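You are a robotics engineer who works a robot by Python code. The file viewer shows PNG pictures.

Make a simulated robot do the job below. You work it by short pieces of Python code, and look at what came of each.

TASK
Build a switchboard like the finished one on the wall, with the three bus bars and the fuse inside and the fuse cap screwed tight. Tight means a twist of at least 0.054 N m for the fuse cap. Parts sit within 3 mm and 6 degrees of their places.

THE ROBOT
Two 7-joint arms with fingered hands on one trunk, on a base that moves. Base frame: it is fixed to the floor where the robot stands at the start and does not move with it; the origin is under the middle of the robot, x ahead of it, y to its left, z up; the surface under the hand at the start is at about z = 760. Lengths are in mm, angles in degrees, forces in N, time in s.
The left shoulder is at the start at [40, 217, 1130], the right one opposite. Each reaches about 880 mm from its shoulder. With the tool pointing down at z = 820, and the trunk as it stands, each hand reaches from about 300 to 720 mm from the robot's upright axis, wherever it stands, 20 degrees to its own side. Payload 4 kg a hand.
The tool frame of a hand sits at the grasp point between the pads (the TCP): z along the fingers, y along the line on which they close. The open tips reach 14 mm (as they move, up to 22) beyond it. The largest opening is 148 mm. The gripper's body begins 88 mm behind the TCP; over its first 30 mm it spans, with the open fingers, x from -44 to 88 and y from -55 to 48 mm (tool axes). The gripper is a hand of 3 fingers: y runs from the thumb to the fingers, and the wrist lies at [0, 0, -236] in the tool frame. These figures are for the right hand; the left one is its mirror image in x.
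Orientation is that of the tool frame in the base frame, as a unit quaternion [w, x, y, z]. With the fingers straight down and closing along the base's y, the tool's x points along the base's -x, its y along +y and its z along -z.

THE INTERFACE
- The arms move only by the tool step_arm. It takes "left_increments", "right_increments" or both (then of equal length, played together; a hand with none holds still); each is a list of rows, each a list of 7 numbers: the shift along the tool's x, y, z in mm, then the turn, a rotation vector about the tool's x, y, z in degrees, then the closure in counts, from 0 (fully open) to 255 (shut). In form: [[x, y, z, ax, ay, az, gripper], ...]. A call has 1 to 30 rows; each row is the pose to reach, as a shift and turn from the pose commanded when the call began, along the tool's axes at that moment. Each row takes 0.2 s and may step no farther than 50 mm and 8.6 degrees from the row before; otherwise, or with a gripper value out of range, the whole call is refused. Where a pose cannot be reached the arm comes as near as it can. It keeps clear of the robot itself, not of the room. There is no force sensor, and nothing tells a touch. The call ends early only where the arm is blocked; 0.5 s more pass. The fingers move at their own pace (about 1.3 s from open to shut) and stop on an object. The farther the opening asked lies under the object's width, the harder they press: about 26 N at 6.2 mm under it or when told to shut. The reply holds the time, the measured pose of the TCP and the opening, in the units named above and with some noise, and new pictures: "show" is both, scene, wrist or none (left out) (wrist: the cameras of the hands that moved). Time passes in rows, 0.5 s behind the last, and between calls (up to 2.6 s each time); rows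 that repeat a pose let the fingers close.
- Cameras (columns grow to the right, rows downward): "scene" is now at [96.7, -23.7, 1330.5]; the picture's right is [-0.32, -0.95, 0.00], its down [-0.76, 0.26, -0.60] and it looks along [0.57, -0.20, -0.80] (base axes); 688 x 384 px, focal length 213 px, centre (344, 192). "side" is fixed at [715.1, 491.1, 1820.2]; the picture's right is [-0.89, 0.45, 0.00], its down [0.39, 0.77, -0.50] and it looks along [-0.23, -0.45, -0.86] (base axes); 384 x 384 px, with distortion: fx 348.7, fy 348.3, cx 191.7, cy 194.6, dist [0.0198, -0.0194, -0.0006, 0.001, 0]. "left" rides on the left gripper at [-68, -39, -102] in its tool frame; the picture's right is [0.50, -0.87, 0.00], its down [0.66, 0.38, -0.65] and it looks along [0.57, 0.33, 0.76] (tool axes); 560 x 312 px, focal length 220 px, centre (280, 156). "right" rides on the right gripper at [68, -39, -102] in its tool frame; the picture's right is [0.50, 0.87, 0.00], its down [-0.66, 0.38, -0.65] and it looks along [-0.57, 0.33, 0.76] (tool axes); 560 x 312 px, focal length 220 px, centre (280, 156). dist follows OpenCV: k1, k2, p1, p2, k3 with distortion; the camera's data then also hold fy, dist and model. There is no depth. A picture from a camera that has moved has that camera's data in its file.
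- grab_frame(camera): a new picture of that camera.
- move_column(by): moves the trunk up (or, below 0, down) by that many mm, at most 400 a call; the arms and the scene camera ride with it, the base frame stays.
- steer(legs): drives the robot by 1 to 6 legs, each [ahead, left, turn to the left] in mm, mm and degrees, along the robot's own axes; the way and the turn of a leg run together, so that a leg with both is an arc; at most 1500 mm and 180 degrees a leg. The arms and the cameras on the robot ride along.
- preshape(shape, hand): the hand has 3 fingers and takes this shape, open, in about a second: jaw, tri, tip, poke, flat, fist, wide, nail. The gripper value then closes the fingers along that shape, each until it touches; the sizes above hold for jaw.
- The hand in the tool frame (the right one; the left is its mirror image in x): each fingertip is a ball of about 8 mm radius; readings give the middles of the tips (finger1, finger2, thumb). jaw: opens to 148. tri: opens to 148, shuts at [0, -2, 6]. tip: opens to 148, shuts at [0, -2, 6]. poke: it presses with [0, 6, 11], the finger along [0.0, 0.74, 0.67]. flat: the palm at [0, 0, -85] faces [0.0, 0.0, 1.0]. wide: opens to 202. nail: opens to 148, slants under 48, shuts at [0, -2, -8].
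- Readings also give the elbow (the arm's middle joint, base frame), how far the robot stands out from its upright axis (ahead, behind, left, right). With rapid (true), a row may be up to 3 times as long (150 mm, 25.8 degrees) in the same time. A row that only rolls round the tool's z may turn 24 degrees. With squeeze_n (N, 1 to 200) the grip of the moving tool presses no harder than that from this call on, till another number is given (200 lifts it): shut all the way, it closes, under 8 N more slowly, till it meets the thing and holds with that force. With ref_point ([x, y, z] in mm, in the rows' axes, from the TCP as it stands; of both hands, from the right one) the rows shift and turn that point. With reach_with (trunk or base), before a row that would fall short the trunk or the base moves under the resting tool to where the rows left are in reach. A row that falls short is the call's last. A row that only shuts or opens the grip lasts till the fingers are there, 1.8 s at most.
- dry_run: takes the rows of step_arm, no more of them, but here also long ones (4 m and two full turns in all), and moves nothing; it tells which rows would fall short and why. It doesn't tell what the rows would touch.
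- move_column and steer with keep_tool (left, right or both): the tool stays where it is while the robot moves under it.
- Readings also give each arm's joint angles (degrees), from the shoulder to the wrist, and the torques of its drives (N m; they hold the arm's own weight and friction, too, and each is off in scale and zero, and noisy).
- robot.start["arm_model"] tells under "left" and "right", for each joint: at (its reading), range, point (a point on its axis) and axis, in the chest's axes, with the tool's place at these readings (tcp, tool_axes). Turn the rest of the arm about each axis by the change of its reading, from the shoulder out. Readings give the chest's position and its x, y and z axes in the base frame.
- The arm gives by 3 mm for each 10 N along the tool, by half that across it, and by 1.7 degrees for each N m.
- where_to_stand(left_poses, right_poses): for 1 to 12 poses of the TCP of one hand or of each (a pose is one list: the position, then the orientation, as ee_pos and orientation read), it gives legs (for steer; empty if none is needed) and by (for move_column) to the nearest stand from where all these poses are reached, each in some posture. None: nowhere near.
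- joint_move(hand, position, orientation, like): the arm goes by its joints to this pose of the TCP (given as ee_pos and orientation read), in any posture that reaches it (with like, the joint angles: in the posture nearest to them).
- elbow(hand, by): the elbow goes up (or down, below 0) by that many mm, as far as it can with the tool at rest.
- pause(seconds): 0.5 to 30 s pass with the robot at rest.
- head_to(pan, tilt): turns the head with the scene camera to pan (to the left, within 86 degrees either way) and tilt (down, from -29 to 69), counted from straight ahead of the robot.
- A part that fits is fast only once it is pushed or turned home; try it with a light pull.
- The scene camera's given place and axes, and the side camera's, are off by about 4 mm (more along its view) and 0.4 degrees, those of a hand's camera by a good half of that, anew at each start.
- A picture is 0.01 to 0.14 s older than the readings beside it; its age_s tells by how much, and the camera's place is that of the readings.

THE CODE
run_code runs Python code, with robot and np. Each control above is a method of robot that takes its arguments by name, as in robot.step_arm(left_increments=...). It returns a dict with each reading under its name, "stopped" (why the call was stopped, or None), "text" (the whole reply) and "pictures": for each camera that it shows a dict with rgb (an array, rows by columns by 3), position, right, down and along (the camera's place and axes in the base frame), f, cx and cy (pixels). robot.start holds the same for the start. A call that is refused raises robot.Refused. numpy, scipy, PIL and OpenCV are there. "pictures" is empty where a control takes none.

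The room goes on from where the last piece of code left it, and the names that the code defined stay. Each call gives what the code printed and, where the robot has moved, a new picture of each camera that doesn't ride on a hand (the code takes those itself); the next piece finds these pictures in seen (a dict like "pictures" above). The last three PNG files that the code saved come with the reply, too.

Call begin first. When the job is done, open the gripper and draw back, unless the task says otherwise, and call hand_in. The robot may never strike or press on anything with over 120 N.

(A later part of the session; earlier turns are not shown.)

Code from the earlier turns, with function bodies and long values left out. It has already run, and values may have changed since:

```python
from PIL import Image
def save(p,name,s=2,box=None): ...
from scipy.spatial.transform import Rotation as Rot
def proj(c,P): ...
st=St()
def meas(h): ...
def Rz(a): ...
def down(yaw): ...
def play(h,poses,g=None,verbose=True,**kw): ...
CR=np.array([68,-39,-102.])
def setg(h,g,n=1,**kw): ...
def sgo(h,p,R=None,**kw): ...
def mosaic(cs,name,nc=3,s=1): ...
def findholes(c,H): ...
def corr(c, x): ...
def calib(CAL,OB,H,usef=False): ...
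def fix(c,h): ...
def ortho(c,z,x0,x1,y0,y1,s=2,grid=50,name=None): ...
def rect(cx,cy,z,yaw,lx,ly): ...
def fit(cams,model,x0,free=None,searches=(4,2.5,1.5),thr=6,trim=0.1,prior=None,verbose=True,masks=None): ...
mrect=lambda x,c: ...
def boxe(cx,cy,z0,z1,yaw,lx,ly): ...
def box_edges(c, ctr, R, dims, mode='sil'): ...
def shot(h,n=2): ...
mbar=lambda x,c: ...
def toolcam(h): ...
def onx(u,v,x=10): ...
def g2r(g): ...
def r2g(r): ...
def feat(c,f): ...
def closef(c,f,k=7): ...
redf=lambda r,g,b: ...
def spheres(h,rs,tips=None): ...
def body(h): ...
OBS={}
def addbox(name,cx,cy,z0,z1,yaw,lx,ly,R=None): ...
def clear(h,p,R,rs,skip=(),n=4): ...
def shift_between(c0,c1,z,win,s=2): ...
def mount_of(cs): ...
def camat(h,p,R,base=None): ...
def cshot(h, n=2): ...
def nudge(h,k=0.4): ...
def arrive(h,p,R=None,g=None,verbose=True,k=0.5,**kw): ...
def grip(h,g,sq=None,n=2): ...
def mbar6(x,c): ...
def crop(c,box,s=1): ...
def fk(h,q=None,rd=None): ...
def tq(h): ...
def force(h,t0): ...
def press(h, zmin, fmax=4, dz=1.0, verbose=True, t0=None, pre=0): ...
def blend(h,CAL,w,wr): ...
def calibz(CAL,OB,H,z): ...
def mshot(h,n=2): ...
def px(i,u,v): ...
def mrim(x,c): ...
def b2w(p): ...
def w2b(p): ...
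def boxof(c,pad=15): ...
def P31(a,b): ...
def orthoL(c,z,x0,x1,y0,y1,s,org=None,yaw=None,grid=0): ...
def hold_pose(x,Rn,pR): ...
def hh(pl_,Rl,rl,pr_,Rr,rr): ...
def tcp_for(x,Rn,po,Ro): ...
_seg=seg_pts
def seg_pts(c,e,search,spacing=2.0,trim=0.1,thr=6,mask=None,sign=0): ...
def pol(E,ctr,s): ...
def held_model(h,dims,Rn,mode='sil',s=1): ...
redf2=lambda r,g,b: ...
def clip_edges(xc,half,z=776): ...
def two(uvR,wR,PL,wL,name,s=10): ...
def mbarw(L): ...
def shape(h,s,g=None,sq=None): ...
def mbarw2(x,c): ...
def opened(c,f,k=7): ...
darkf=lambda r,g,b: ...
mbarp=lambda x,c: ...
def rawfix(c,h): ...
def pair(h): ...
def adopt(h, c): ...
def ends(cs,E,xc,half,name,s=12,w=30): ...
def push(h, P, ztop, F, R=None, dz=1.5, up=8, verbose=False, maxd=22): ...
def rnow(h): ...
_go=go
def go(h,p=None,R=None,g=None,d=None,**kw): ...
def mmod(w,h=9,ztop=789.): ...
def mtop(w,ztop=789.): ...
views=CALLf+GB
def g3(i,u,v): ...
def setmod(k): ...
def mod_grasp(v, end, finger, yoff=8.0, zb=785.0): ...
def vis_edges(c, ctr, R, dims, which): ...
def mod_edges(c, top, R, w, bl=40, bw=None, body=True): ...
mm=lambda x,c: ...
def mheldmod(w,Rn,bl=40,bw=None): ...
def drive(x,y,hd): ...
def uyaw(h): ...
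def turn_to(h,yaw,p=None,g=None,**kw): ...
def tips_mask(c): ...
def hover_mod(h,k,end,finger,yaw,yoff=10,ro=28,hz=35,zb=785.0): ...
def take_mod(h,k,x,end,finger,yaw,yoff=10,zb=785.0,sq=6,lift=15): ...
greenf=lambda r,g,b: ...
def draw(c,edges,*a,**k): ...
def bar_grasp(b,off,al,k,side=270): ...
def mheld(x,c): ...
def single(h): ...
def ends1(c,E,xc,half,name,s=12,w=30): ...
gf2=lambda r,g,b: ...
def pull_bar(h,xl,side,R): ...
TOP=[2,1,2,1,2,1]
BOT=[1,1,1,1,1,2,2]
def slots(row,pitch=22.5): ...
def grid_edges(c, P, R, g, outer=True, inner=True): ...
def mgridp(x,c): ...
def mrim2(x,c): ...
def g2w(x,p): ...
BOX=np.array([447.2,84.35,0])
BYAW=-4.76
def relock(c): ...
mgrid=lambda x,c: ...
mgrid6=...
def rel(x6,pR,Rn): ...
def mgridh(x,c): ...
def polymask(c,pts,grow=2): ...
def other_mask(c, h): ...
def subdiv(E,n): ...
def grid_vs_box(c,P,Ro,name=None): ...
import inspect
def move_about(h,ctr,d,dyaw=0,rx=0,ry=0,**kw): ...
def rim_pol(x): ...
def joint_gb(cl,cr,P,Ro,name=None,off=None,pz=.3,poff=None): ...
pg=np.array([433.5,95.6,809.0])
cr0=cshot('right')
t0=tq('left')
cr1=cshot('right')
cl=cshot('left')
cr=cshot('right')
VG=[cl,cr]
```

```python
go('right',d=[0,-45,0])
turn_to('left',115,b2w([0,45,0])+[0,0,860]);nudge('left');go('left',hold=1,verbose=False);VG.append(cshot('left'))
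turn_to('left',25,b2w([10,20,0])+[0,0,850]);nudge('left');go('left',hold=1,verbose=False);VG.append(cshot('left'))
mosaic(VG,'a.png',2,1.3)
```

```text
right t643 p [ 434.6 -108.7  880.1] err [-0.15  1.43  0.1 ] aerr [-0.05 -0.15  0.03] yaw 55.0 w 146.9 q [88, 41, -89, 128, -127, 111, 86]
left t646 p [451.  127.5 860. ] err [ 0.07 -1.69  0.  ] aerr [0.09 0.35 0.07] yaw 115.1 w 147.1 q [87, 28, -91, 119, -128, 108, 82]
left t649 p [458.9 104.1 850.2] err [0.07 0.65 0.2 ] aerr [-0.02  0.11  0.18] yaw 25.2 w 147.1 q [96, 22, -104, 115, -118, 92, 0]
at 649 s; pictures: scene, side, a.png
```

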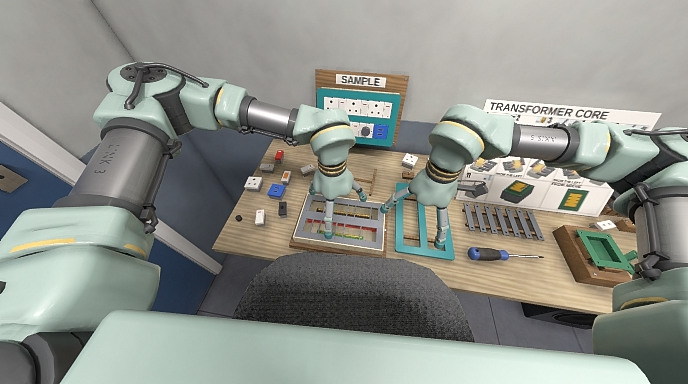

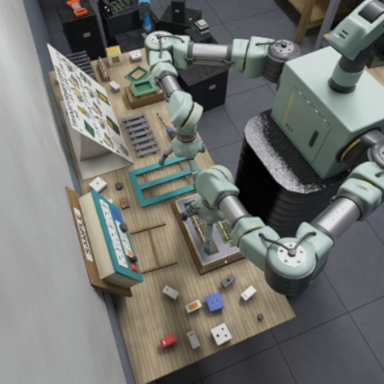

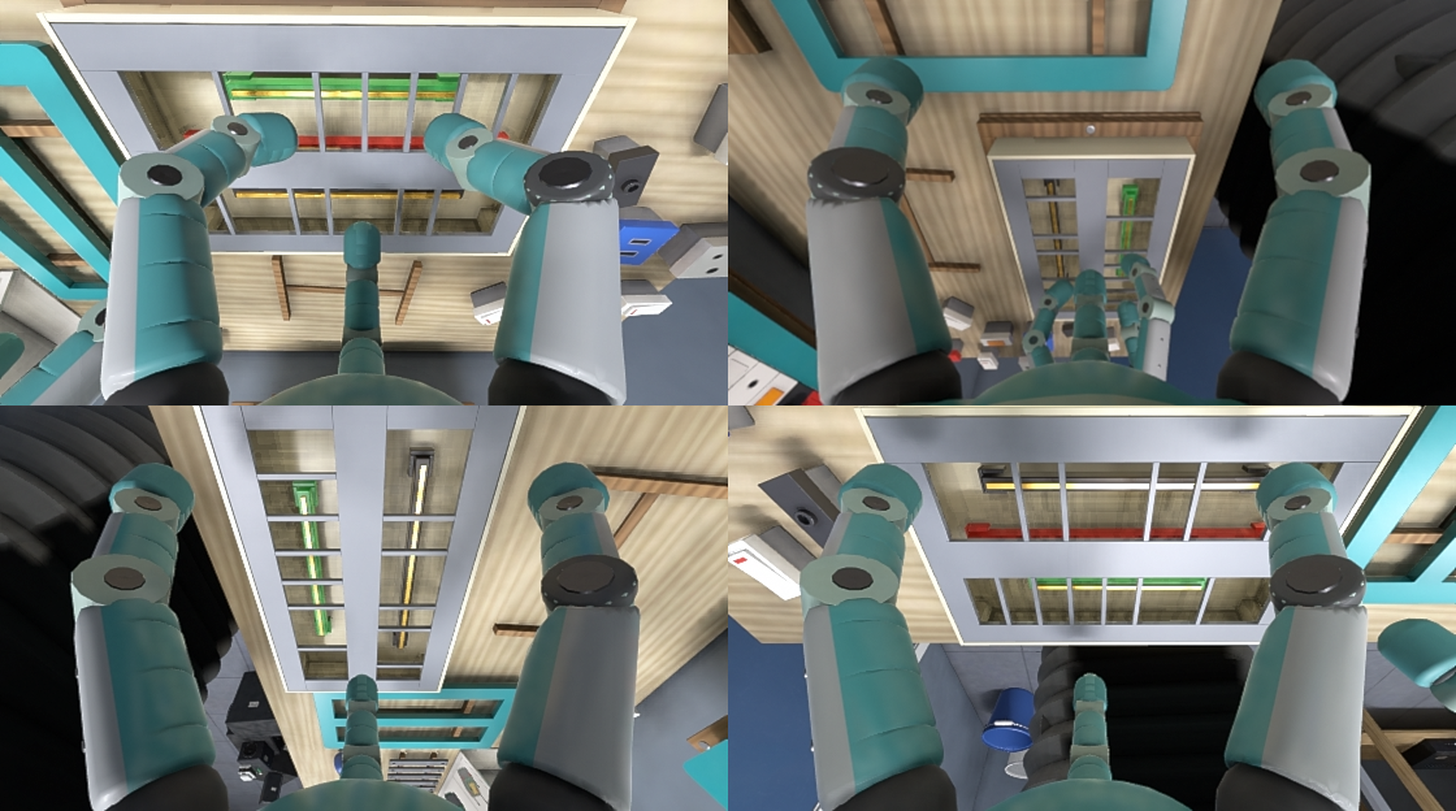

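```python
G0=dict(dx=0,dy=0,dz=0,row=33.,sl=41.,rib=2.8,pitch=22.5,OX=150.2,OY=240.2)
def bx_edges(c,g,skip=(),rim=True):
    # box-frame edges (z=0 at the rim): outer rim, slot edges that hide what lies below
    cl=Rz(-BYAW)@(c['position']-np.r_[BOX[:2],805.]);E=[]
    if rim:
        for e in subdiv(rect(0,0,0,0,g['OX'],g['OY']),4): E.append((e[0],e[1],(np.zeros(3),1)))
    for ri,(xr,row) in enumerate(((g['row'],TOP),(-g['row'],BOT))):
        for k,(yc,n) in enumerate(slots(row,g['pitch'])):
            if (ri,k) in skip: continue
            a=g['sl']/2;b=(n*g['pitch']-g['rib'])/2;o=np.array([g['dx']+xr,g['dy']+yc,g['dz']])
            a0=20.5;b0=(n*22.5-2.8)/2;o0=np.array([33. if ri==0 else -33.,slots(row)[k][0]])
            for s in(-1,1):
                if s*(cl[0]-o0[0])>a0-2: E.append((o+[s*a,-b,0],o+[s*a,b,0]))
                if s*(cl[1]-o0[1])>b0-2: E.append((o+[-a,s*b,0],o+[a,s*b,0]))
    return E
def bT(o):
    Rr=Rz(BYAW)@Rot.from_rotvec(np.radians(o[3:6])).as_matrix();t=np.r_[BOX[:2],805.]+Rz(BYAW)@o[:3];return t,Rr
def xf(E,t,R): return [(t+R@e[0],t+R@e[1])+(((t+R@e[2][0],e[2][1]),) if len(e)>2 else ()) for e in E]
keys=list(G0)
for i,c in enumerate(VG): c['i']=i
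def mm(x,c):
    g=dict(zip(keys,x[:9]));return xf(bx_edges(c,g),*bT(x[9+6*c['i']:15+6*c['i']]))
x=fit(VG,mm,np.r_[[G0[k] for k in keys],np.zeros(24)],searches=(2,1.2,1),thr=5,prior=[.01]*3+[.01,.01,.01,1000,.01,.01]+[.1,.1,.1,.3,.3,.3]*4)
print(dict(zip(keys,x[:9].round(2))));print(x[9:].reshape(-1,6))
mosaic([draw(c,mm(x,c),1.4,box=(0,0,560,312),pts=fit.pts[i]) for i,c in enumerate(VG)],'a.png',2,1)
```

```text
fit [  0.11   0.12   0.    33.06  41.19   3.02  22.5  150.07 240.29  -0.06   0.17   0.02   0.03   0.05  -0.03  -0.74  -1.47   0.43   0.48  -0.23   0.03  -0.84
   1.48  -0.22   0.07  -0.07  -0.1   -1.43  -0.36  -0.62   0.12  -0.14  -0.13] n 2716 mad 0.07 inl 0.99
{'dx': np.float64(0.11), 'dy': np.float64(0.12), 'dz': np.float64(0.0), 'row': np.float64(33.06), 'sl': np.float64(41.19), 'rib': np.float64(3.02), 'pitch': np.float64(22.5), 'OX': np.float64(150.07), 'OY': np.float64(240.29)}
[[-0.06  0.17  0.02  0.03  0.05 -0.03]
 [-0.74 -1.47  0.43  0.48 -0.23  0.03]
 [-0.84  1.48 -0.22  0.07 -0.07 -0.1 ]
 [-1.43 -0.36 -0.62  0.12 -0.14 -0.13]]
at 649 s; pictures: a.png
```

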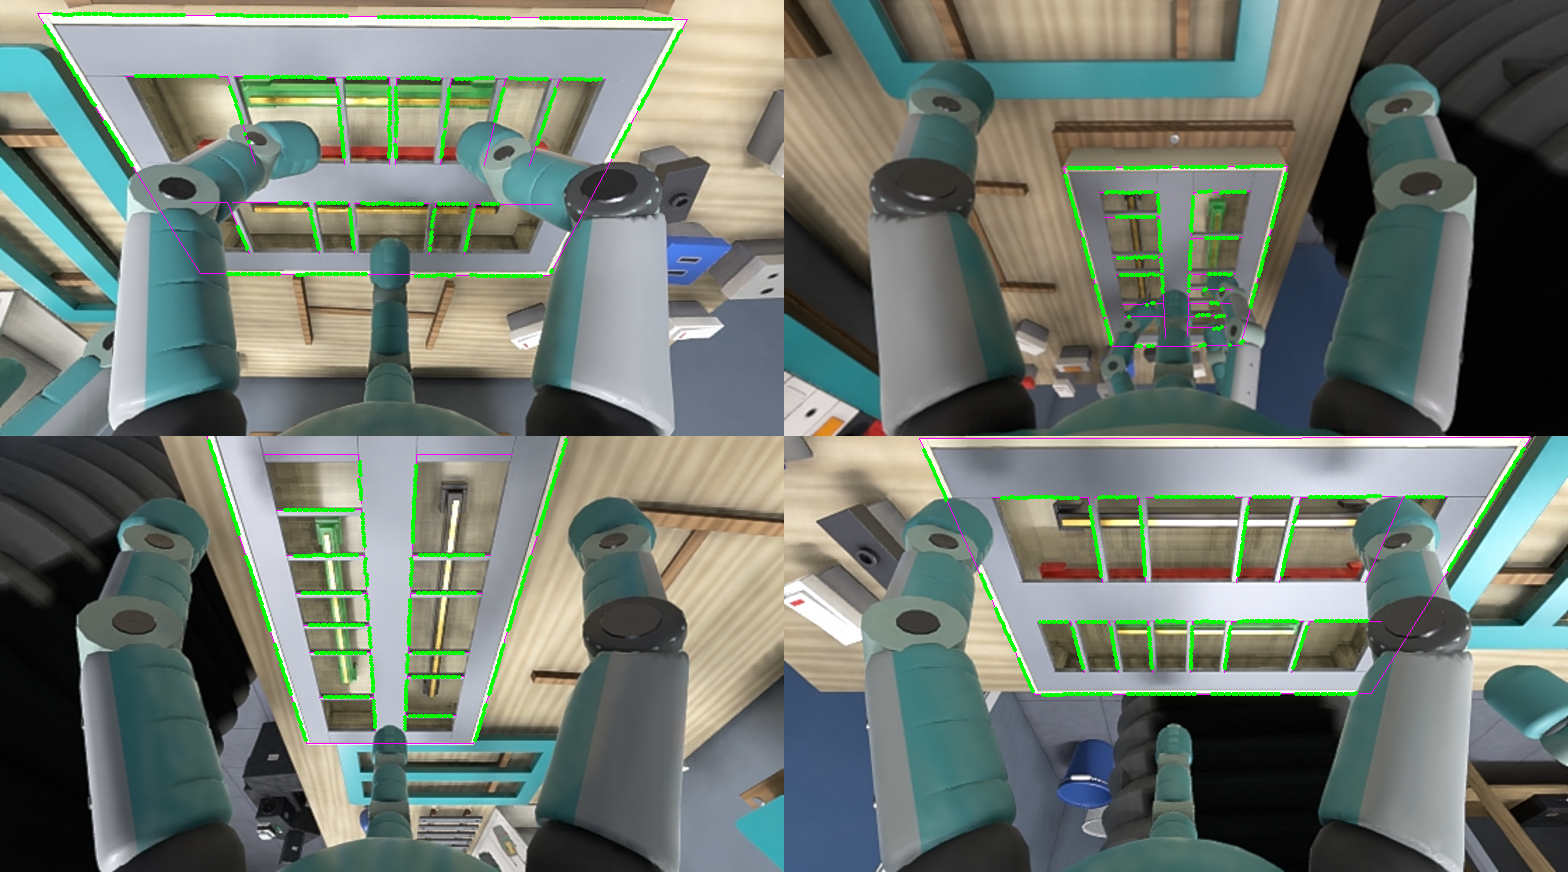

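```python
G1=dict(dx=0,dy=0,dz=0,row=33.,sl=41.2,rib=3.0,pitch=22.5,OX=150.1,OY=240.2)
def lockcam(c,o):
    t,Rr=bT(o);R=Rz(BYAW)@Rr.T;d=dict(c);d['position']=np.r_[BOX[:2],805.]+R@(c['position']-t)
    for k in('right','down','along'): d[k]=R@c[k]
    d['lockT']=(t,R);return d
LV=[lockcam(c,x[9+6*i:15+6*i]) for i,c in enumerate(VG)]
ims=[orthoL(c,805,-80,80,-125,125,4,grid=10) for c in LV]
print([type(i) for i in ims])
mosaic([ims[0],ims[2]],'a.png',1,1);mosaic([ims[3],ims[1]],'b.png',1,1)
```

```text
[<class 'PIL.Image.Image'>, <class 'PIL.Image.Image'>, <class 'PIL.Image.Image'>, <class 'PIL.Image.Image'>]
at 649 s; pictures: a.png, b.png
```

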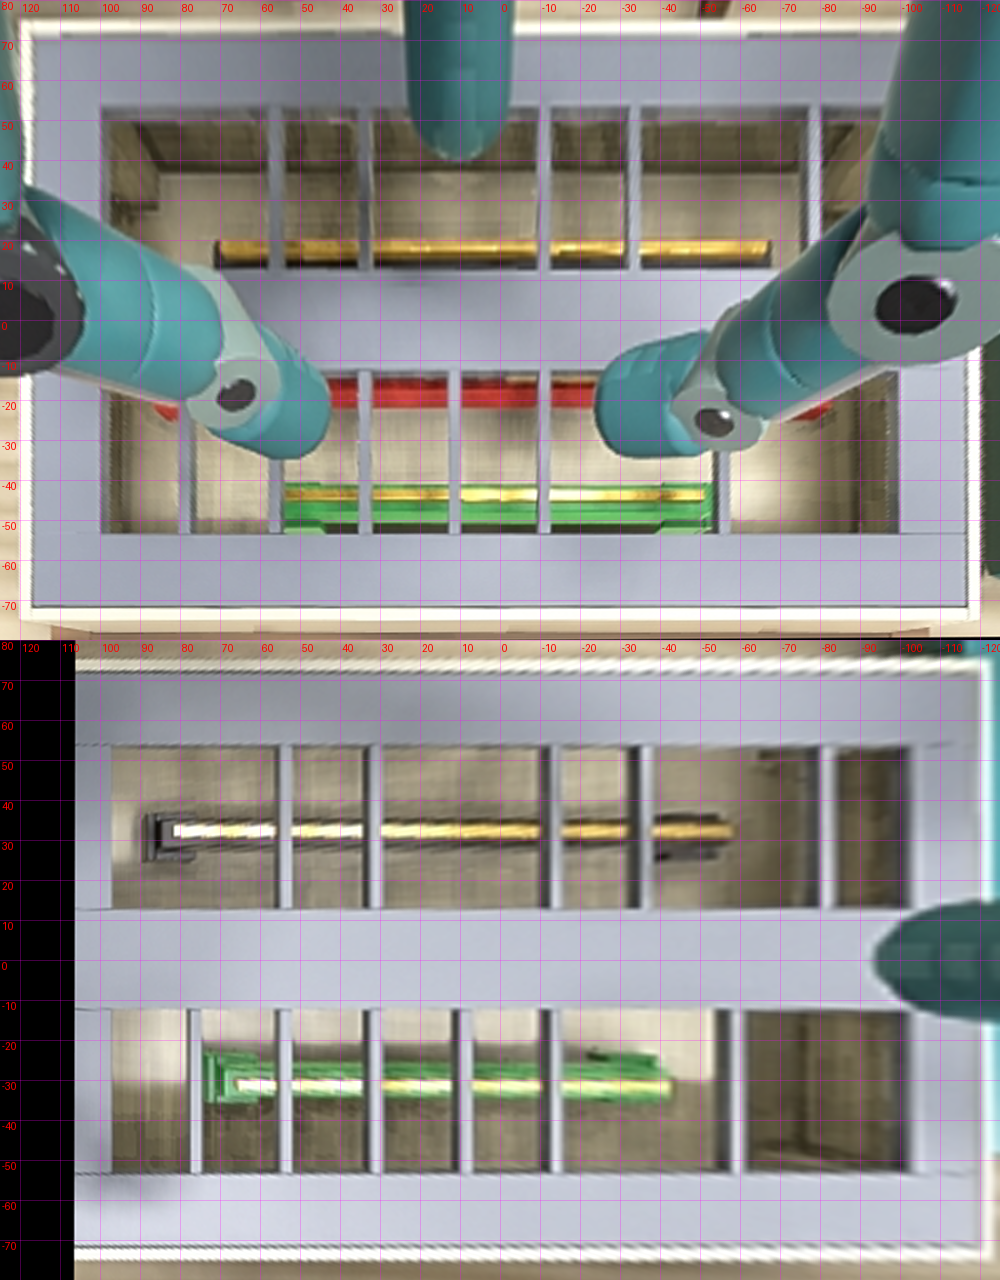

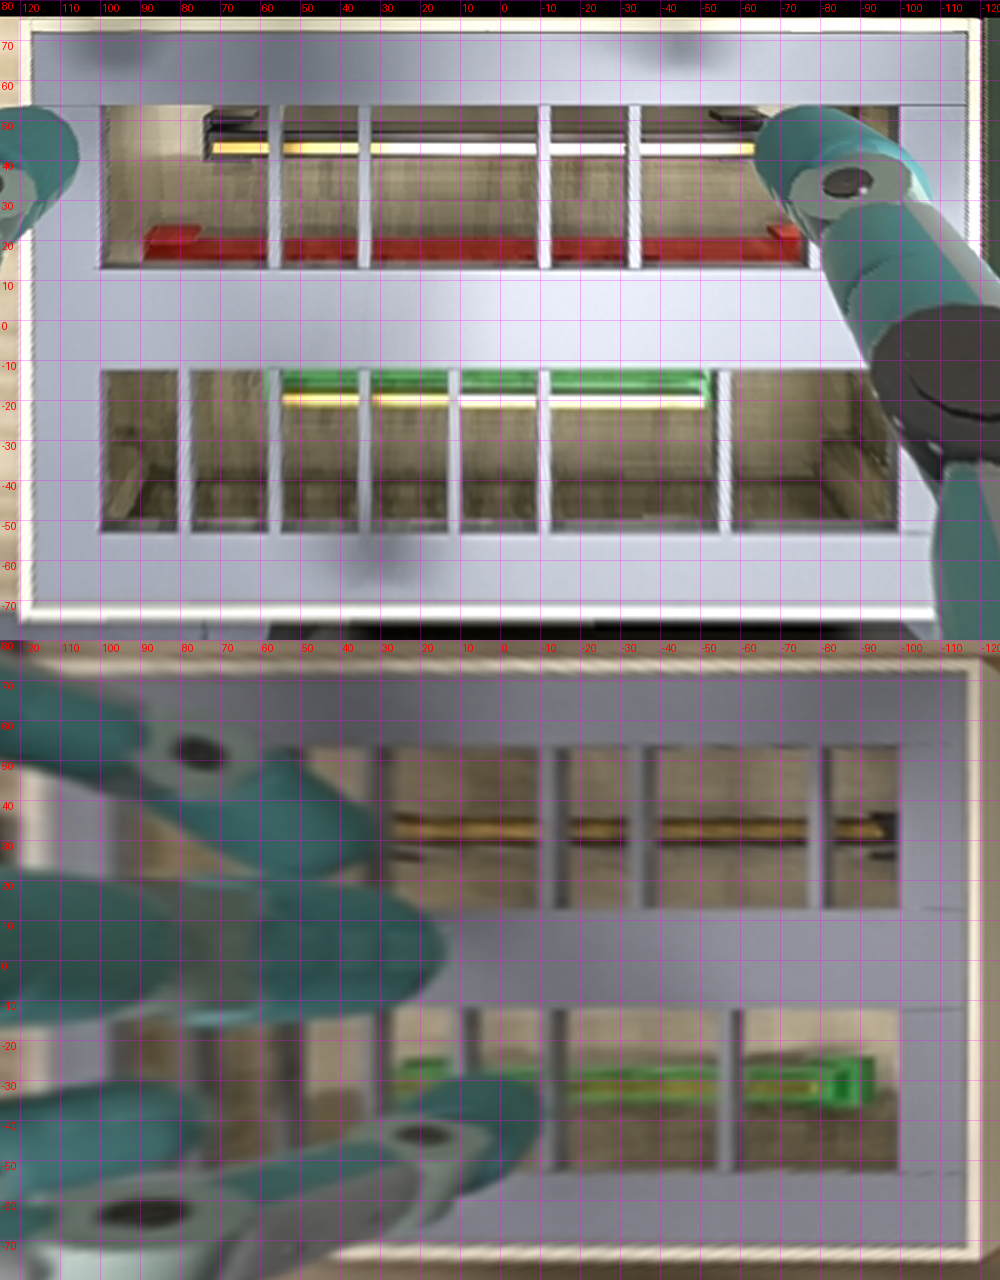

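```python
import os
print(os.getcwd(),sorted(os.listdir('.'))[:80])
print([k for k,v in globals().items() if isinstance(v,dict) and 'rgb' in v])
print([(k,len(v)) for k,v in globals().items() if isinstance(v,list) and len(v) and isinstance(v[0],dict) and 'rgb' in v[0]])
SL={}
for ri,(xr,row) in enumerate(((33.,TOP),(-33.,BOT))):
    for k,(yc,n) in enumerate(slots(row)): SL[(ri,k)]=(xr,yc,n)
PLACED={}
def bx_edges(c,g,skip=(),rim=True):
    cl=Rz(-BYAW)@(c['position']-np.r_[BOX[:2],805.]);E=[]
    if rim:
        for e in subdiv(rect(0,0,0,0,g['OX'],g['OY']),4): E.append((e[0],e[1],(np.zeros(3),1)))
    for key,(xr,yc,n) in SL.items():
        if key in skip: continue
        a=g['sl']/2;b=(n*g['pitch']-g['rib'])/2;o=np.array([xr,yc,0.])
        for s in(-1,1):
            if s*(cl[0]-xr)>a-2: E.append((o+[s*a,-b,0],o+[s*a,b,0],(o,-1)))
            if s*(cl[1]-yc)>b-2: E.append((o+[-a,s*b,0],o+[a,s*b,0],(o,-1)))
    return E
def boxpts(ctr,R,dims): return [np.asarray(ctr)+R@(np.array(dims)/2*[a,b,c_]) for a in(-1,1) for b in(-1,1) for c_ in(-1,1)]
def placed_mask(c,grow=2):
    m=np.zeros(c['rgb'].shape[:2],bool)
    for key in PLACED:
        xr,yc,n=SL[key];m|=polymask(c,boxpts(b2w([xr,yc,810]),Rz(BYAW),[44.5,n*22.5,10]),grow)
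    return m
def mod_mask(c,top,R,w,grow=2):
    return polymask(c,boxpts(top-R[:,2]*4.5,R,[44.5,w,9]),grow)|polymask(c,boxpts(top-R[:,2]*19,R,[40,w-4,20]),grow)
def block(c,extra=None,verbose=True,o0=None):
    o_='left' if c['hand']=='right' else 'right'
    m=c['mask']|placed_mask(c)|other_mask(c,o_)
    if extra is not None: m=m|extra
    o=fit([c],lambda o,c:xf(bx_edges(c,G1,PLACED),*bT(o)),np.zeros(6) if o0 is None else o0,searches=(3.5,2,1.2,1),thr=5,prior=[.2,.2,.4,1.5,1.5,.7],masks=[m],verbose=False)
    if verbose: print('lock',c['hand'],o,'n',fit.n,'mad %.2f inl %.2f'%(fit.mad,fit.inl))
    d=lockcam(c,o);t,R=d['lockT'];p,Rh=c['tcp'];d['hold']=(np.r_[BOX[:2],805.]+R@(p-t),R@Rh);d['o']=o;d['lockpts']=fit.pts[0];d['inl']=fit.inl
    return d
for c in VG: block(c)
```

```text
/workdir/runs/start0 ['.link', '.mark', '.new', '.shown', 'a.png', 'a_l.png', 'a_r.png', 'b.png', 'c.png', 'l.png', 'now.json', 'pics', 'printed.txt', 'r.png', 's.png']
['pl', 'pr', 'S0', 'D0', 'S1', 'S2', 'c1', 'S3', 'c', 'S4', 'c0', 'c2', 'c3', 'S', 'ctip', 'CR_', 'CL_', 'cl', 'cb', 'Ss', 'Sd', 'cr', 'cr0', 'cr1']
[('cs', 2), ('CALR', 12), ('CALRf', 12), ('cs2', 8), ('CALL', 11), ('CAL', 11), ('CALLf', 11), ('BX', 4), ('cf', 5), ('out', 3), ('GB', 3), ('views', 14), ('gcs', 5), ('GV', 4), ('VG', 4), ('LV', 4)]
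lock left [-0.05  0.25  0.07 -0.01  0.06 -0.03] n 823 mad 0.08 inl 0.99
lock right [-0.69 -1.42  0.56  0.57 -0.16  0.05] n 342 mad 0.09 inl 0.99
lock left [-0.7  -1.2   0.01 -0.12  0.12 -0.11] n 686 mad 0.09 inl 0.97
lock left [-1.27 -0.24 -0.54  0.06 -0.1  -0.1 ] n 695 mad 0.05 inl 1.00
at 649 s; pictures: none, as the robot has not moved
```

```python
def thumb(c,w=280,h=156): return np.asarray(Image.fromarray(c['rgb']).resize((w,h),Image.LANCZOS))
names=['pl','pr','S0','D0','S1','S2','c1','S3','S4','c0','c2','c3','S','cb','Ss','Sd']
mosaic([thumb(globals()[n]) for n in names]+[thumb(c) for c in views],'a.png',5,1)
print(os.listdir('pics')[:10],len(os.listdir('pics')))
```

```text
['213_right.png', '136_right.png', '753_left.json', '001_scene.png', '371_right.json', '221_right.png', '595_side.png', '149_right.json', '1132_right.json', '1034_left.png'] 1068
at 649 s; pictures: a.png
```

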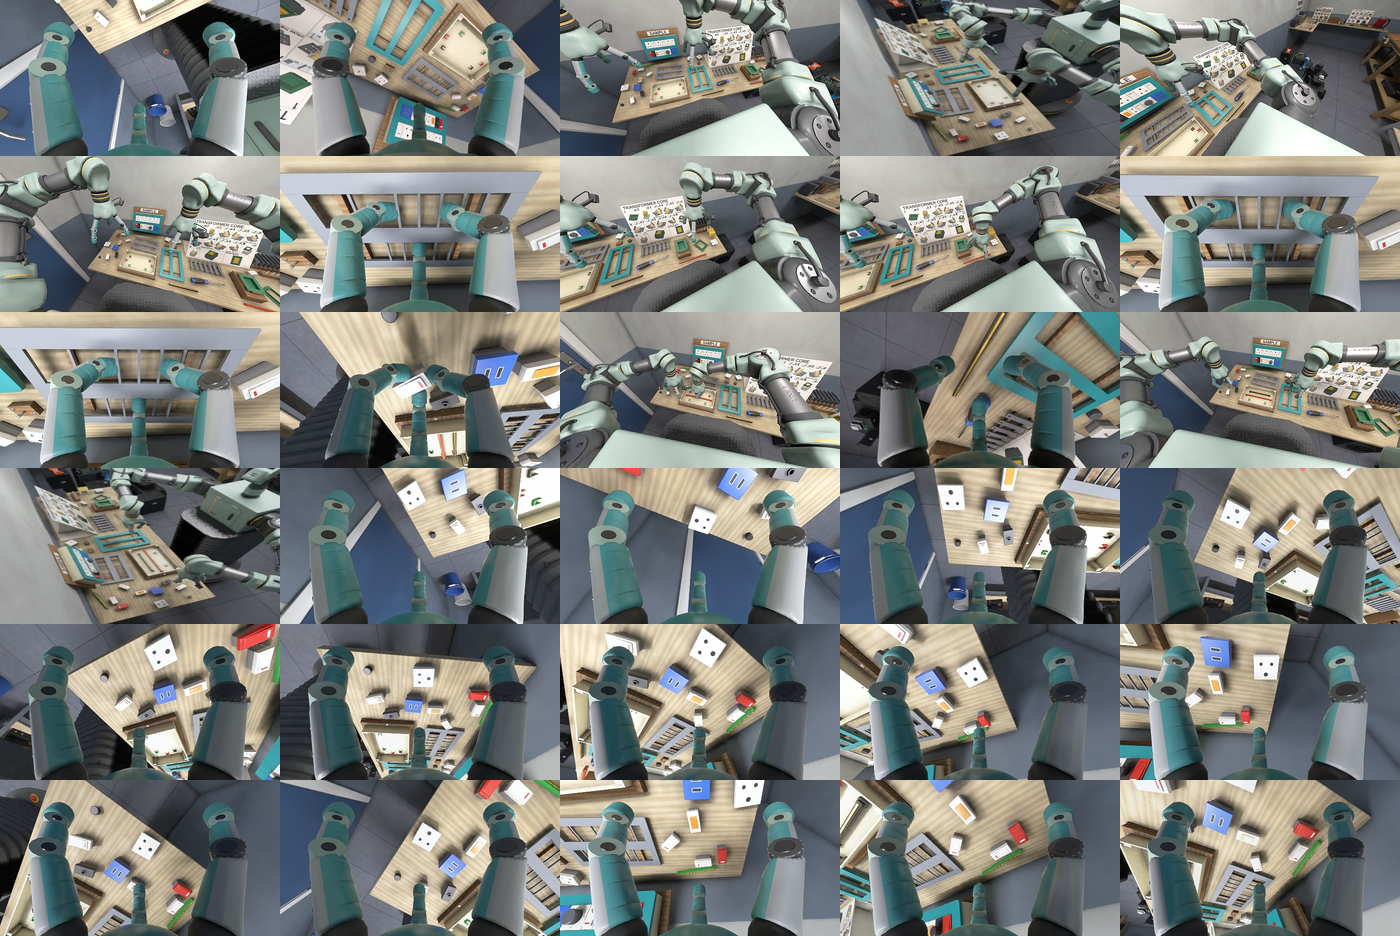

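```python
print(OBS['sample'],OBS['sboard'])
go('left',[500,130,930],verbose=False)
SV=[]
for y in (135,40):
    p=np.array([590.,y,925]);R=down(205)
    print(clear('left',p,R,82))
    if y==135: turn_to('left',205,p)
    else: 
        go('right',d=[0,-60,0],verbose=False);sgo('left',p,R)
    go('left',hold=1,verbose=False);SV.append(cshot('left'))
for i,c in enumerate(SV): save(c,'ab'[i]+'.png',2.5)
```

```text
(array([753.67,  60.3 , 938.85]), array([[ 0.95,  0.08,  0.32],
       [-0.08,  1.  , -0.03],
       [-0.32,  0.  ,  0.95]]), array([ 34., 122.,  78.])) (array([794.22,  60.39, 943.15]), array([[ 0.95,  0.08,  0.32],
       [-0.08,  1.  , -0.03],
       [-0.32,  0.  ,  0.95]]), array([  8., 134., 120.]))
[(34.1, 'sample'), (97.1, 'sboard'), (107.8, 'wallB'), (108.7, 'wallL')]
left t653 p [544.5 131.6 928.5] err [-0.5 -0.9  1. ] aerr [-0.1   0.06 -0.13] yaw 114.9 w 147.1 q [99, 25, -95, 98, -116, 106, 64]
left t656 p [590.4 135.7 924.5] err [ 0.4  0.7 -0.5] aerr [-0.04 -0.36  0.18] yaw -154.8 w 147.1 q [92, 22, -86, 87, -127, 116, 141]
[(26.8, 'sample'), (89.7, 'sboard'), (109.5, 'wallB'), (110.3, 'wallR')]
left t659 p [589.1  38.9 925.2] err [-0.9 -1.1  0.2] aerr [-0.06 -0.25  0.07] yaw -154.9 w 147.1 q [92, 8, -86, 76, -128, 116, 145]
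at 660 s; pictures: scene, side, a.png, b.png
```

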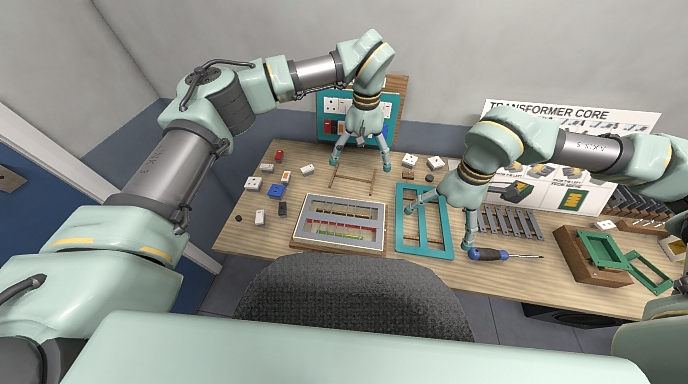

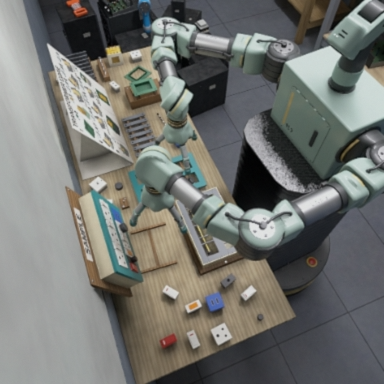

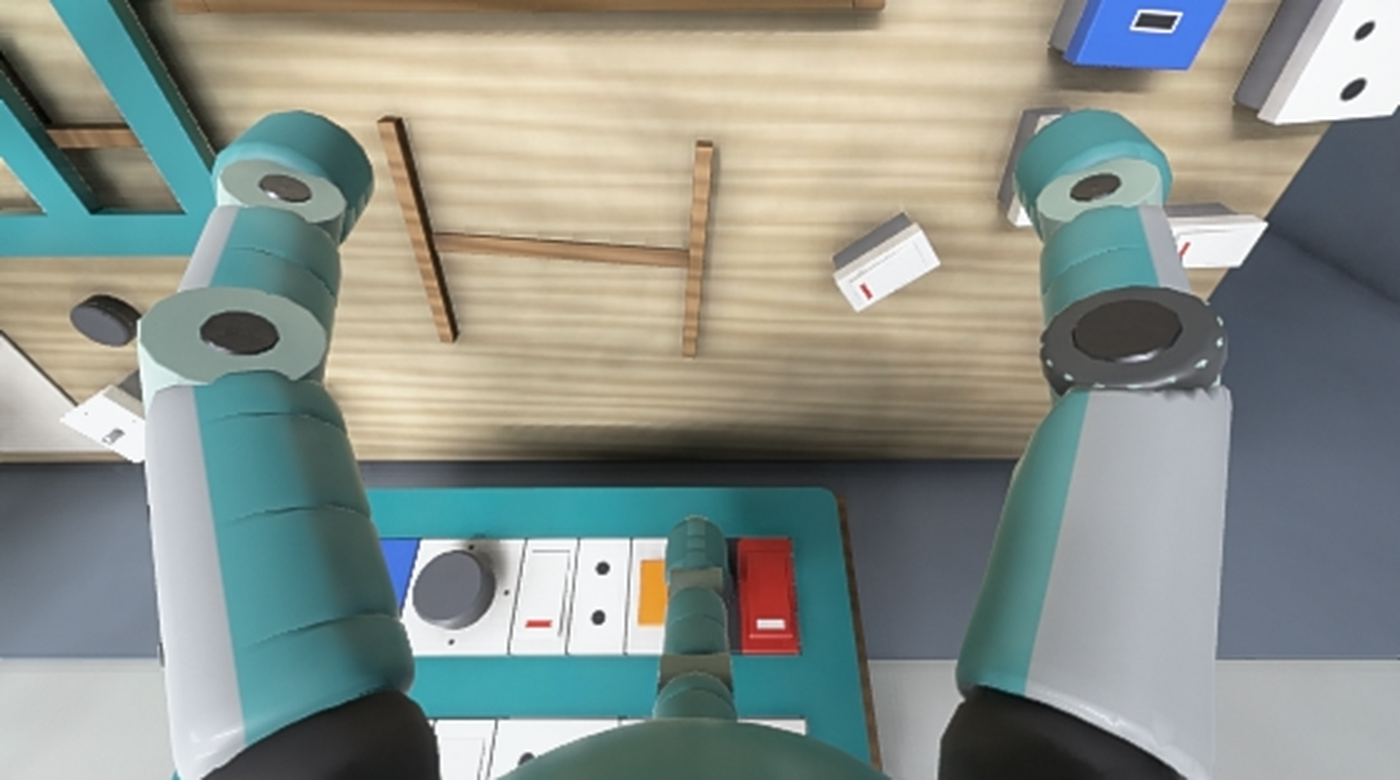

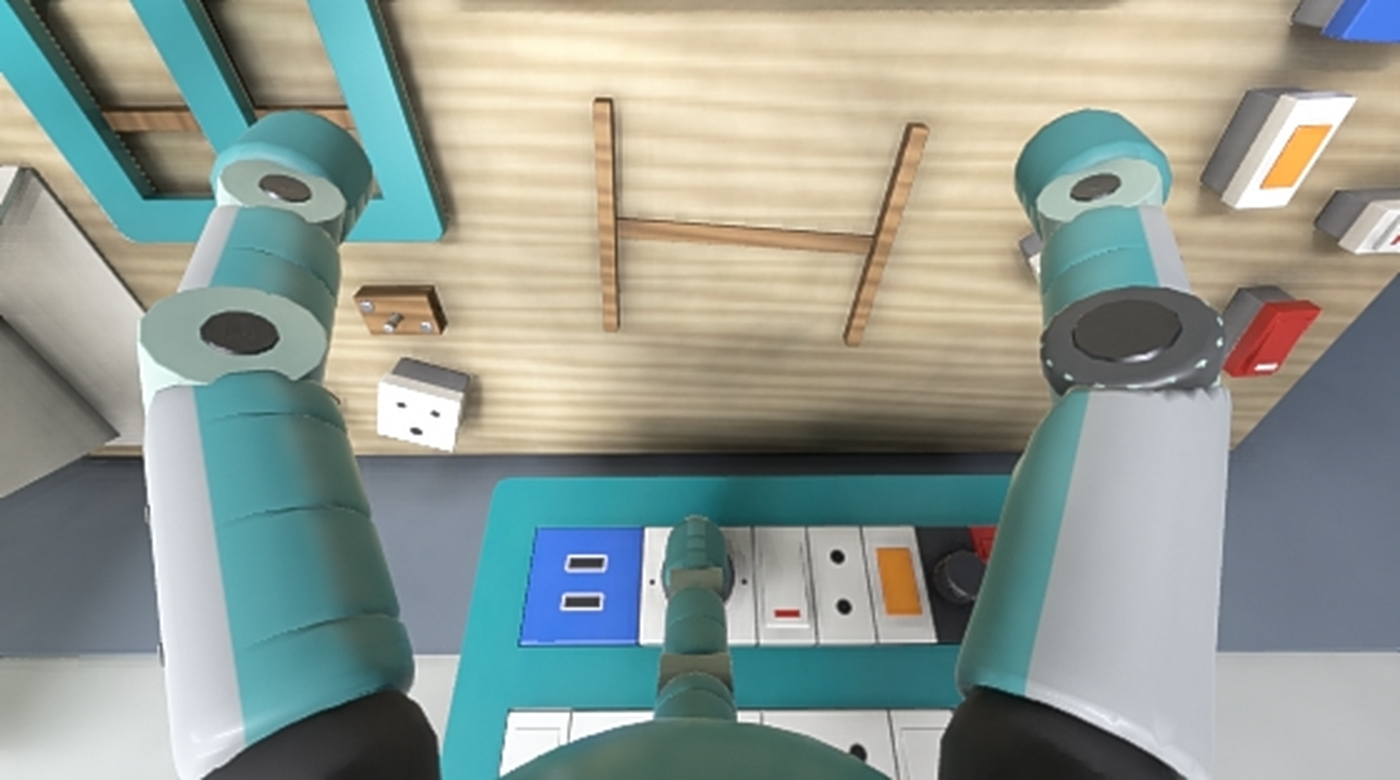

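```python
for k in ('lid',): OBS.pop(k,None)
addbox('boxtop',BOX[0],BOX[1],760,805,BYAW,150,240)
go('left',[520,200,920],g=r2g(28),verbose=False)
turn_to('left',43,[450,320,880])
x,ok,yw=hover_mod('left','swC',-1,1,43);print(x,ok,yw)
```

```text
left t664 p [486.8 261.3 901.2] err [1.8 1.3 1.2] aerr [-0.11 -0.2  -0.46] yaw 123.5 w 38.9 q [97, 47, -96, 118, -120, 105, 71]
left t667 p [450.5 319.6 878.8] err [ 0.5 -0.4 -1.2] aerr [-0.06 -0.15  0.07] yaw 43.1 w 38.9 q [103, 58, -108, 124, -118, 96, -10]
clear [(15.1, 'fuseh'), (28.9, 'cap'), (49.5, 'usb'), (72.7, 'wallL')]
left t668 p [438.6 324.1 826.1] err [ 0.82 -0.31  0.1 ] aerr [-0.21 -0.08 -0.  ] yaw 43.1 w 38.9 q [96, 58, -111, 126, -124, 90, -6]
fit [445.91 325.99  13.38] n 91 mad 0.23 inl 0.92
[445.91 325.99  13.38] True 43.07526986901087
at 669 s; pictures: scene, side, a.png
```

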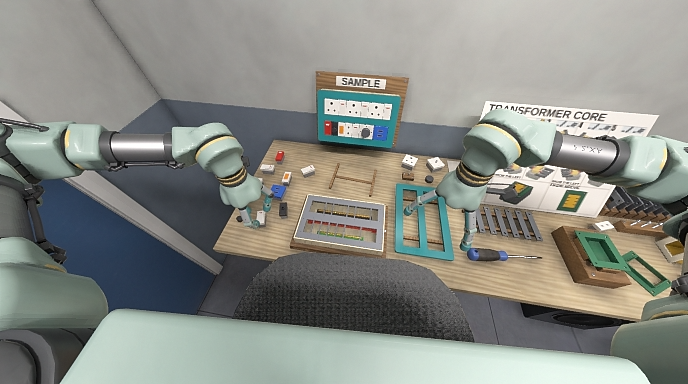

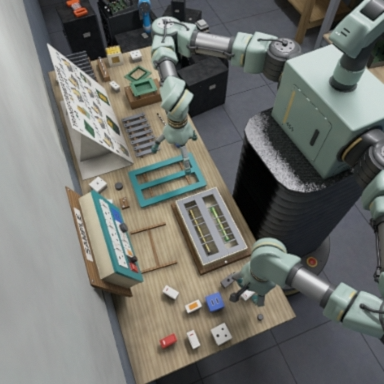

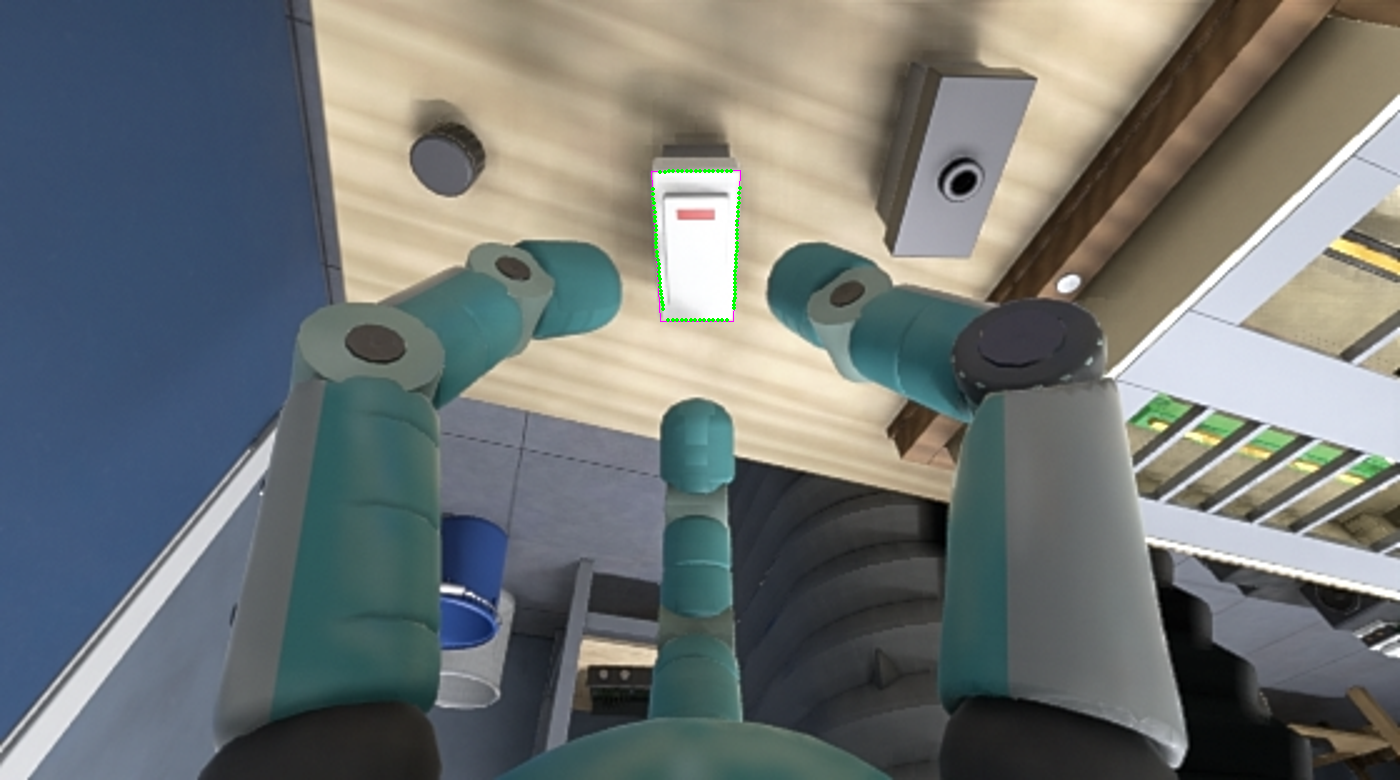

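```python
c0,c1=take_mod('left','swC',x,-1,1,43,zb=785.5,lift=25)
def nominal(end,finger,yoff=10,zb=785.5):
    p,yw=mod_grasp([0,0,0],end,finger,yoff,zb);R=down(yw)
    return np.r_[R.T@(np.array([0,0,789.])-p),0,0,0],R.T
xh,Rn=nominal(-1,1)
c1['hold']=c1['tcp']
def mh2(x,c):
    p,R=c['hold'];return mod_edges(c,p+R@x[:3],R@Rn@Rot.from_rotvec(np.radians(x[3:6])).as_matrix(),22,x[6],x[7])
print(xh)
y=fit([c1],mh2,np.r_[xh,40,18],searches=(3,2,1.2),thr=4,prior=[.1,.1,1,.1,.1,.1,.1,.05])
draw(c1,mh2(y,c1),8,box=(220,60,340,190),pts=fit.pts[0]).save('a.png')
```

```text
left grip 255 w 20.2 tips [[-16.9, 10.8, 6.4], [16.0, 9.1, 6.2], [-0.2, -17.4, 6.6]]
[[-17.1, 9.7, 7.1], [15.8, 8.5, 5.5], [-0.2, -17.4, 6.6]]
[-8.66 -5.    2.5   0.    0.    0.  ]
fit [-8.79 -4.33  2.79  0.77  2.44 -0.37 39.2  18.87] n 85 mad 0.07 inl 0.99
at 673 s; pictures: scene, side, b.png, a.png
```

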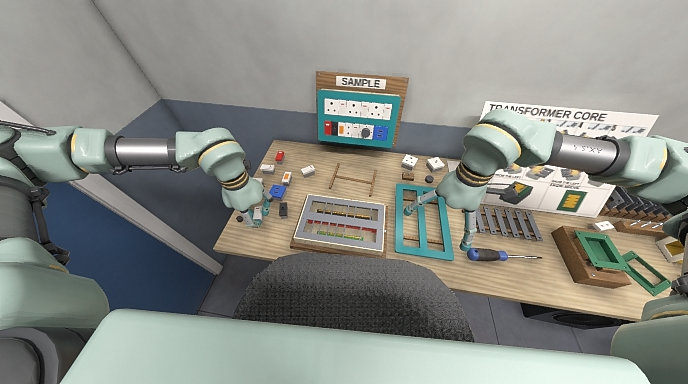

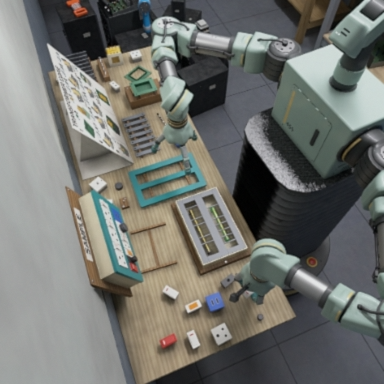

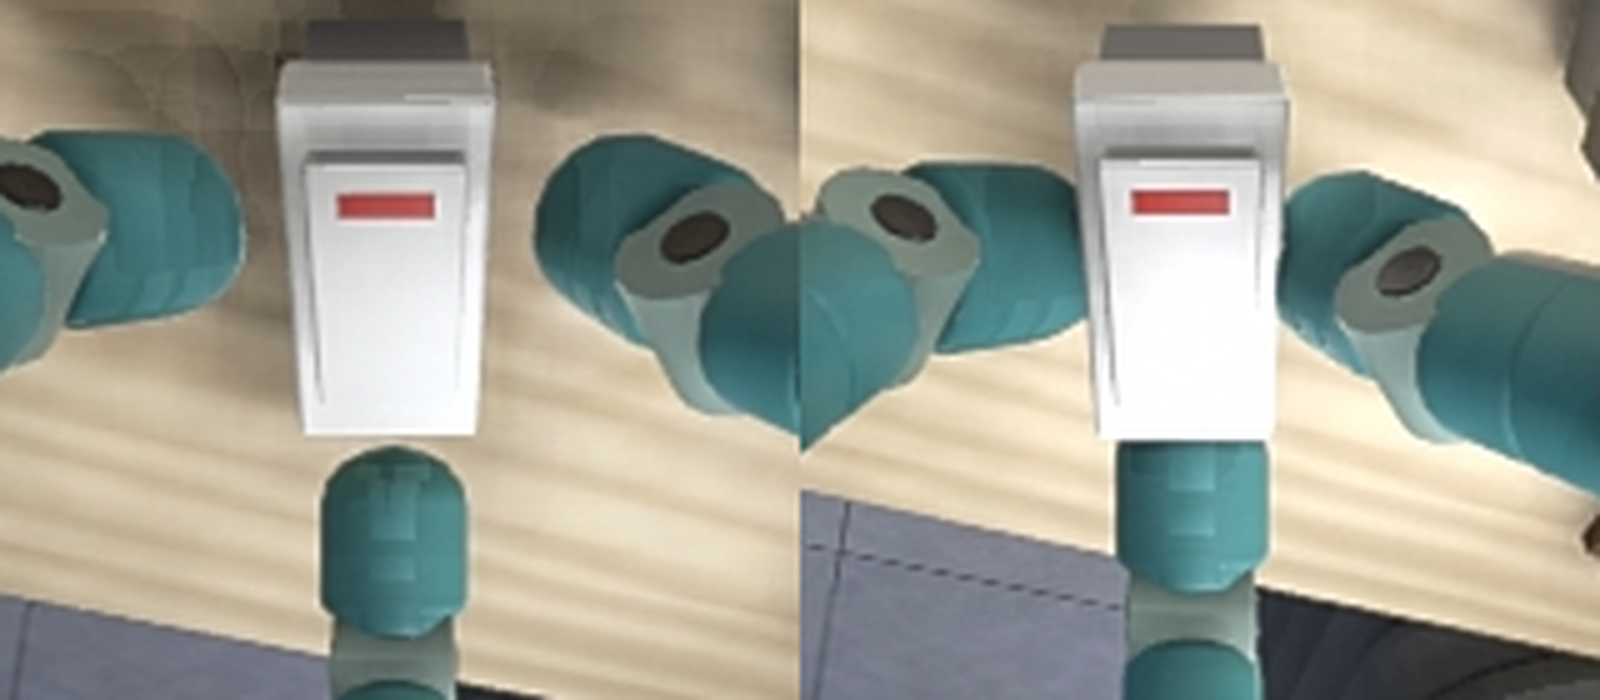

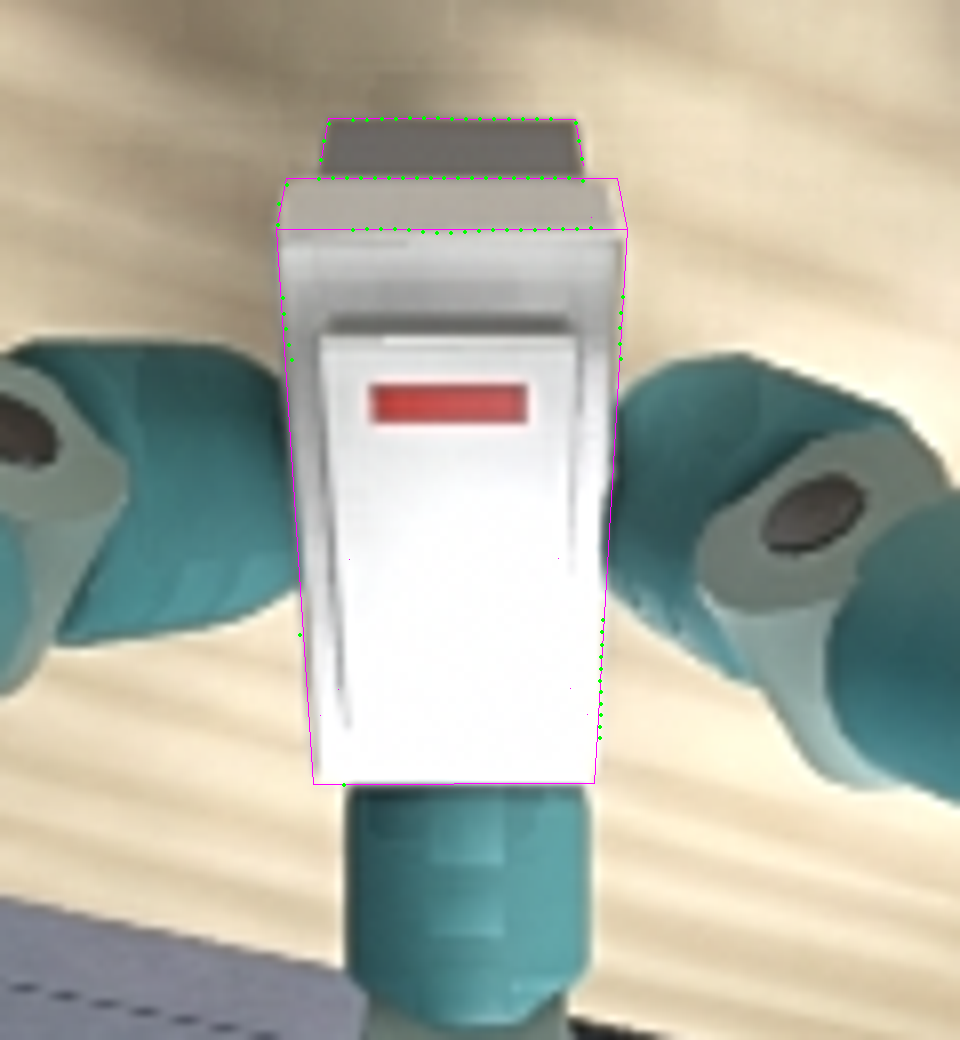

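```python
xh=y[:6].copy()
def slot_pose(key,h_=0,dx=0,dy=0):
    xr,yc,n=SL[key];return b2w([xr+dx,yc+dy,0])+[0,0,834+h_]     # top of the module when its body's foot is h_ over the grid
key=(0,1)
p,R=tcp_for(xh,Rn,slot_pose(key,10),Rz(BYAW))
go('left',[st.cmd['left'][0][0],st.cmd['left'][0][1],865],verbose=False)
go('left',p+[0,0,20],R,verbose=False)
arrive('left',p,R)
# observer: camera on the slot's line, the module seen beside the far finger
for yaw,tp in ((80,b2w([33,45,0])+[0,0,815]),):
    Ro_=down(yaw);cp=b2w([33,45-205,0])+[0,0,965];po=cp-Ro_@CR
    print(po,hh(p,R,rnow('left'),po,Ro_,rnow('right')),clear('right',po,Ro_,82))
    print(proj(camat('right',po,Ro_,cr),tp))
```

```text
left t677 p [473.  126.6 846.4] err [-0.91 -0.01  0.02] aerr [-0.23 -0.13 -0.07] yaw 25.5 w 20.1 q [95, 27, -104, 117, -121, 91, -1]
[440.21  -4.1  863.  ] 1.8103196944909712 [(43.7, 'boxtop'), (44.2, 'wallB'), (48.1, 'wallR'), (56.2, 'wallF')]
[199.18 197.01]
at 677 s; pictures: scene, side
```

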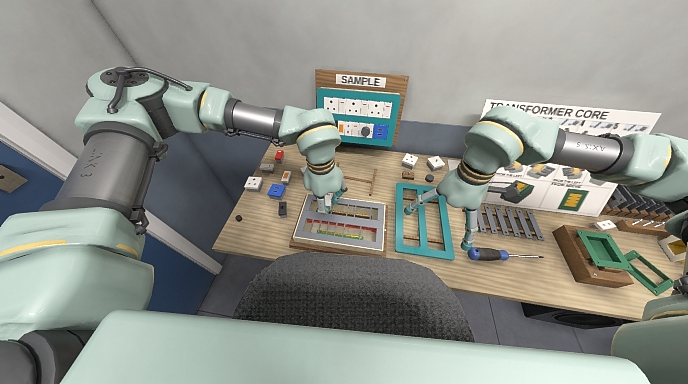

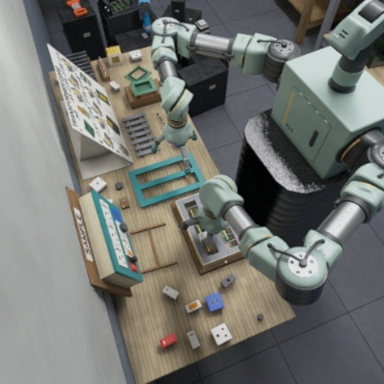

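```python
Ro_=down(78);cp=b2w([33,45-228,0])+[0,0,945];po=cp-Ro_@CR
print(po,hh(p,R,rnow('left'),po,Ro_,rnow('right')),clear('right',po,Ro_,82))
arrive('right',po,Ro_)
def held_views(h,w,xh,Rn,obs=True):
    a=cshot(h);top,Rm=hold_pose(xh,Rn,a['tcp'])
    a=block(a,mod_mask(a,top,Rm,w,3));V=[a]
    if obs:
        b=cshot('left' if h=='right' else 'right');b=block(b,mod_mask(b,*hold_pose(xh,Rn,a['hold']),w,3));b['hold']=a['hold'];V.append(b)
    return V
V=held_views('left',22,xh,Rn)
mk=[None,V[1]['mask']|other_mask(V[1],'left')]
y=fit(V,mh2,np.r_[xh,40,18.5],searches=(2,1.5,1.2),thr=4,prior=[.1,.1,.1,.1,.1,.1,.05,.05],masks=mk)
draw(V[0],mh2(y,V[0])+xf(bx_edges(V[0],G1),*bT(np.zeros(6))),6,box=(200,40,360,190),pts=fit.pts[0]).save('a.png')
u,v=proj(V[1],slot_pose(key,-10)).astype(int)
draw(V[1],mh2(y,V[1])+xf(bx_edges(V[1],G1),*bT(np.zeros(6))),8,box=(u-60,v-60,u+60,v+50),pts=fit.pts[1]).save('b.png')
```

```text
[440.89 -26.13 843.  ] 22.449214826421922 [(23.7, 'boxtop'), (25.0, 'wallB'), (25.0, 'wallR'), (45.5, 'wallF')]
right t680 p [441.9 -25.8 842.4] err [ 1.01  0.33 -0.6 ] aerr [ 0.25  0.06 -0.02] yaw 78.0 w 146.9 q [86, 26, -94, 120, -130, 105, 73]
lock left [-1.69 -0.55  0.07  0.12  0.18  0.13] n 655 mad 0.07 inl 1.00
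lock right [-1.05 -1.51  0.23  0.09  0.   -0.14] n 494 mad 0.06 inl 1.00
fit [-8.66 -4.13  3.33  0.17  2.46 -0.01 40.1  19.44] n 180 mad 0.13 inl 0.90
at 680 s; pictures: scene, side, a.png, b.png
```

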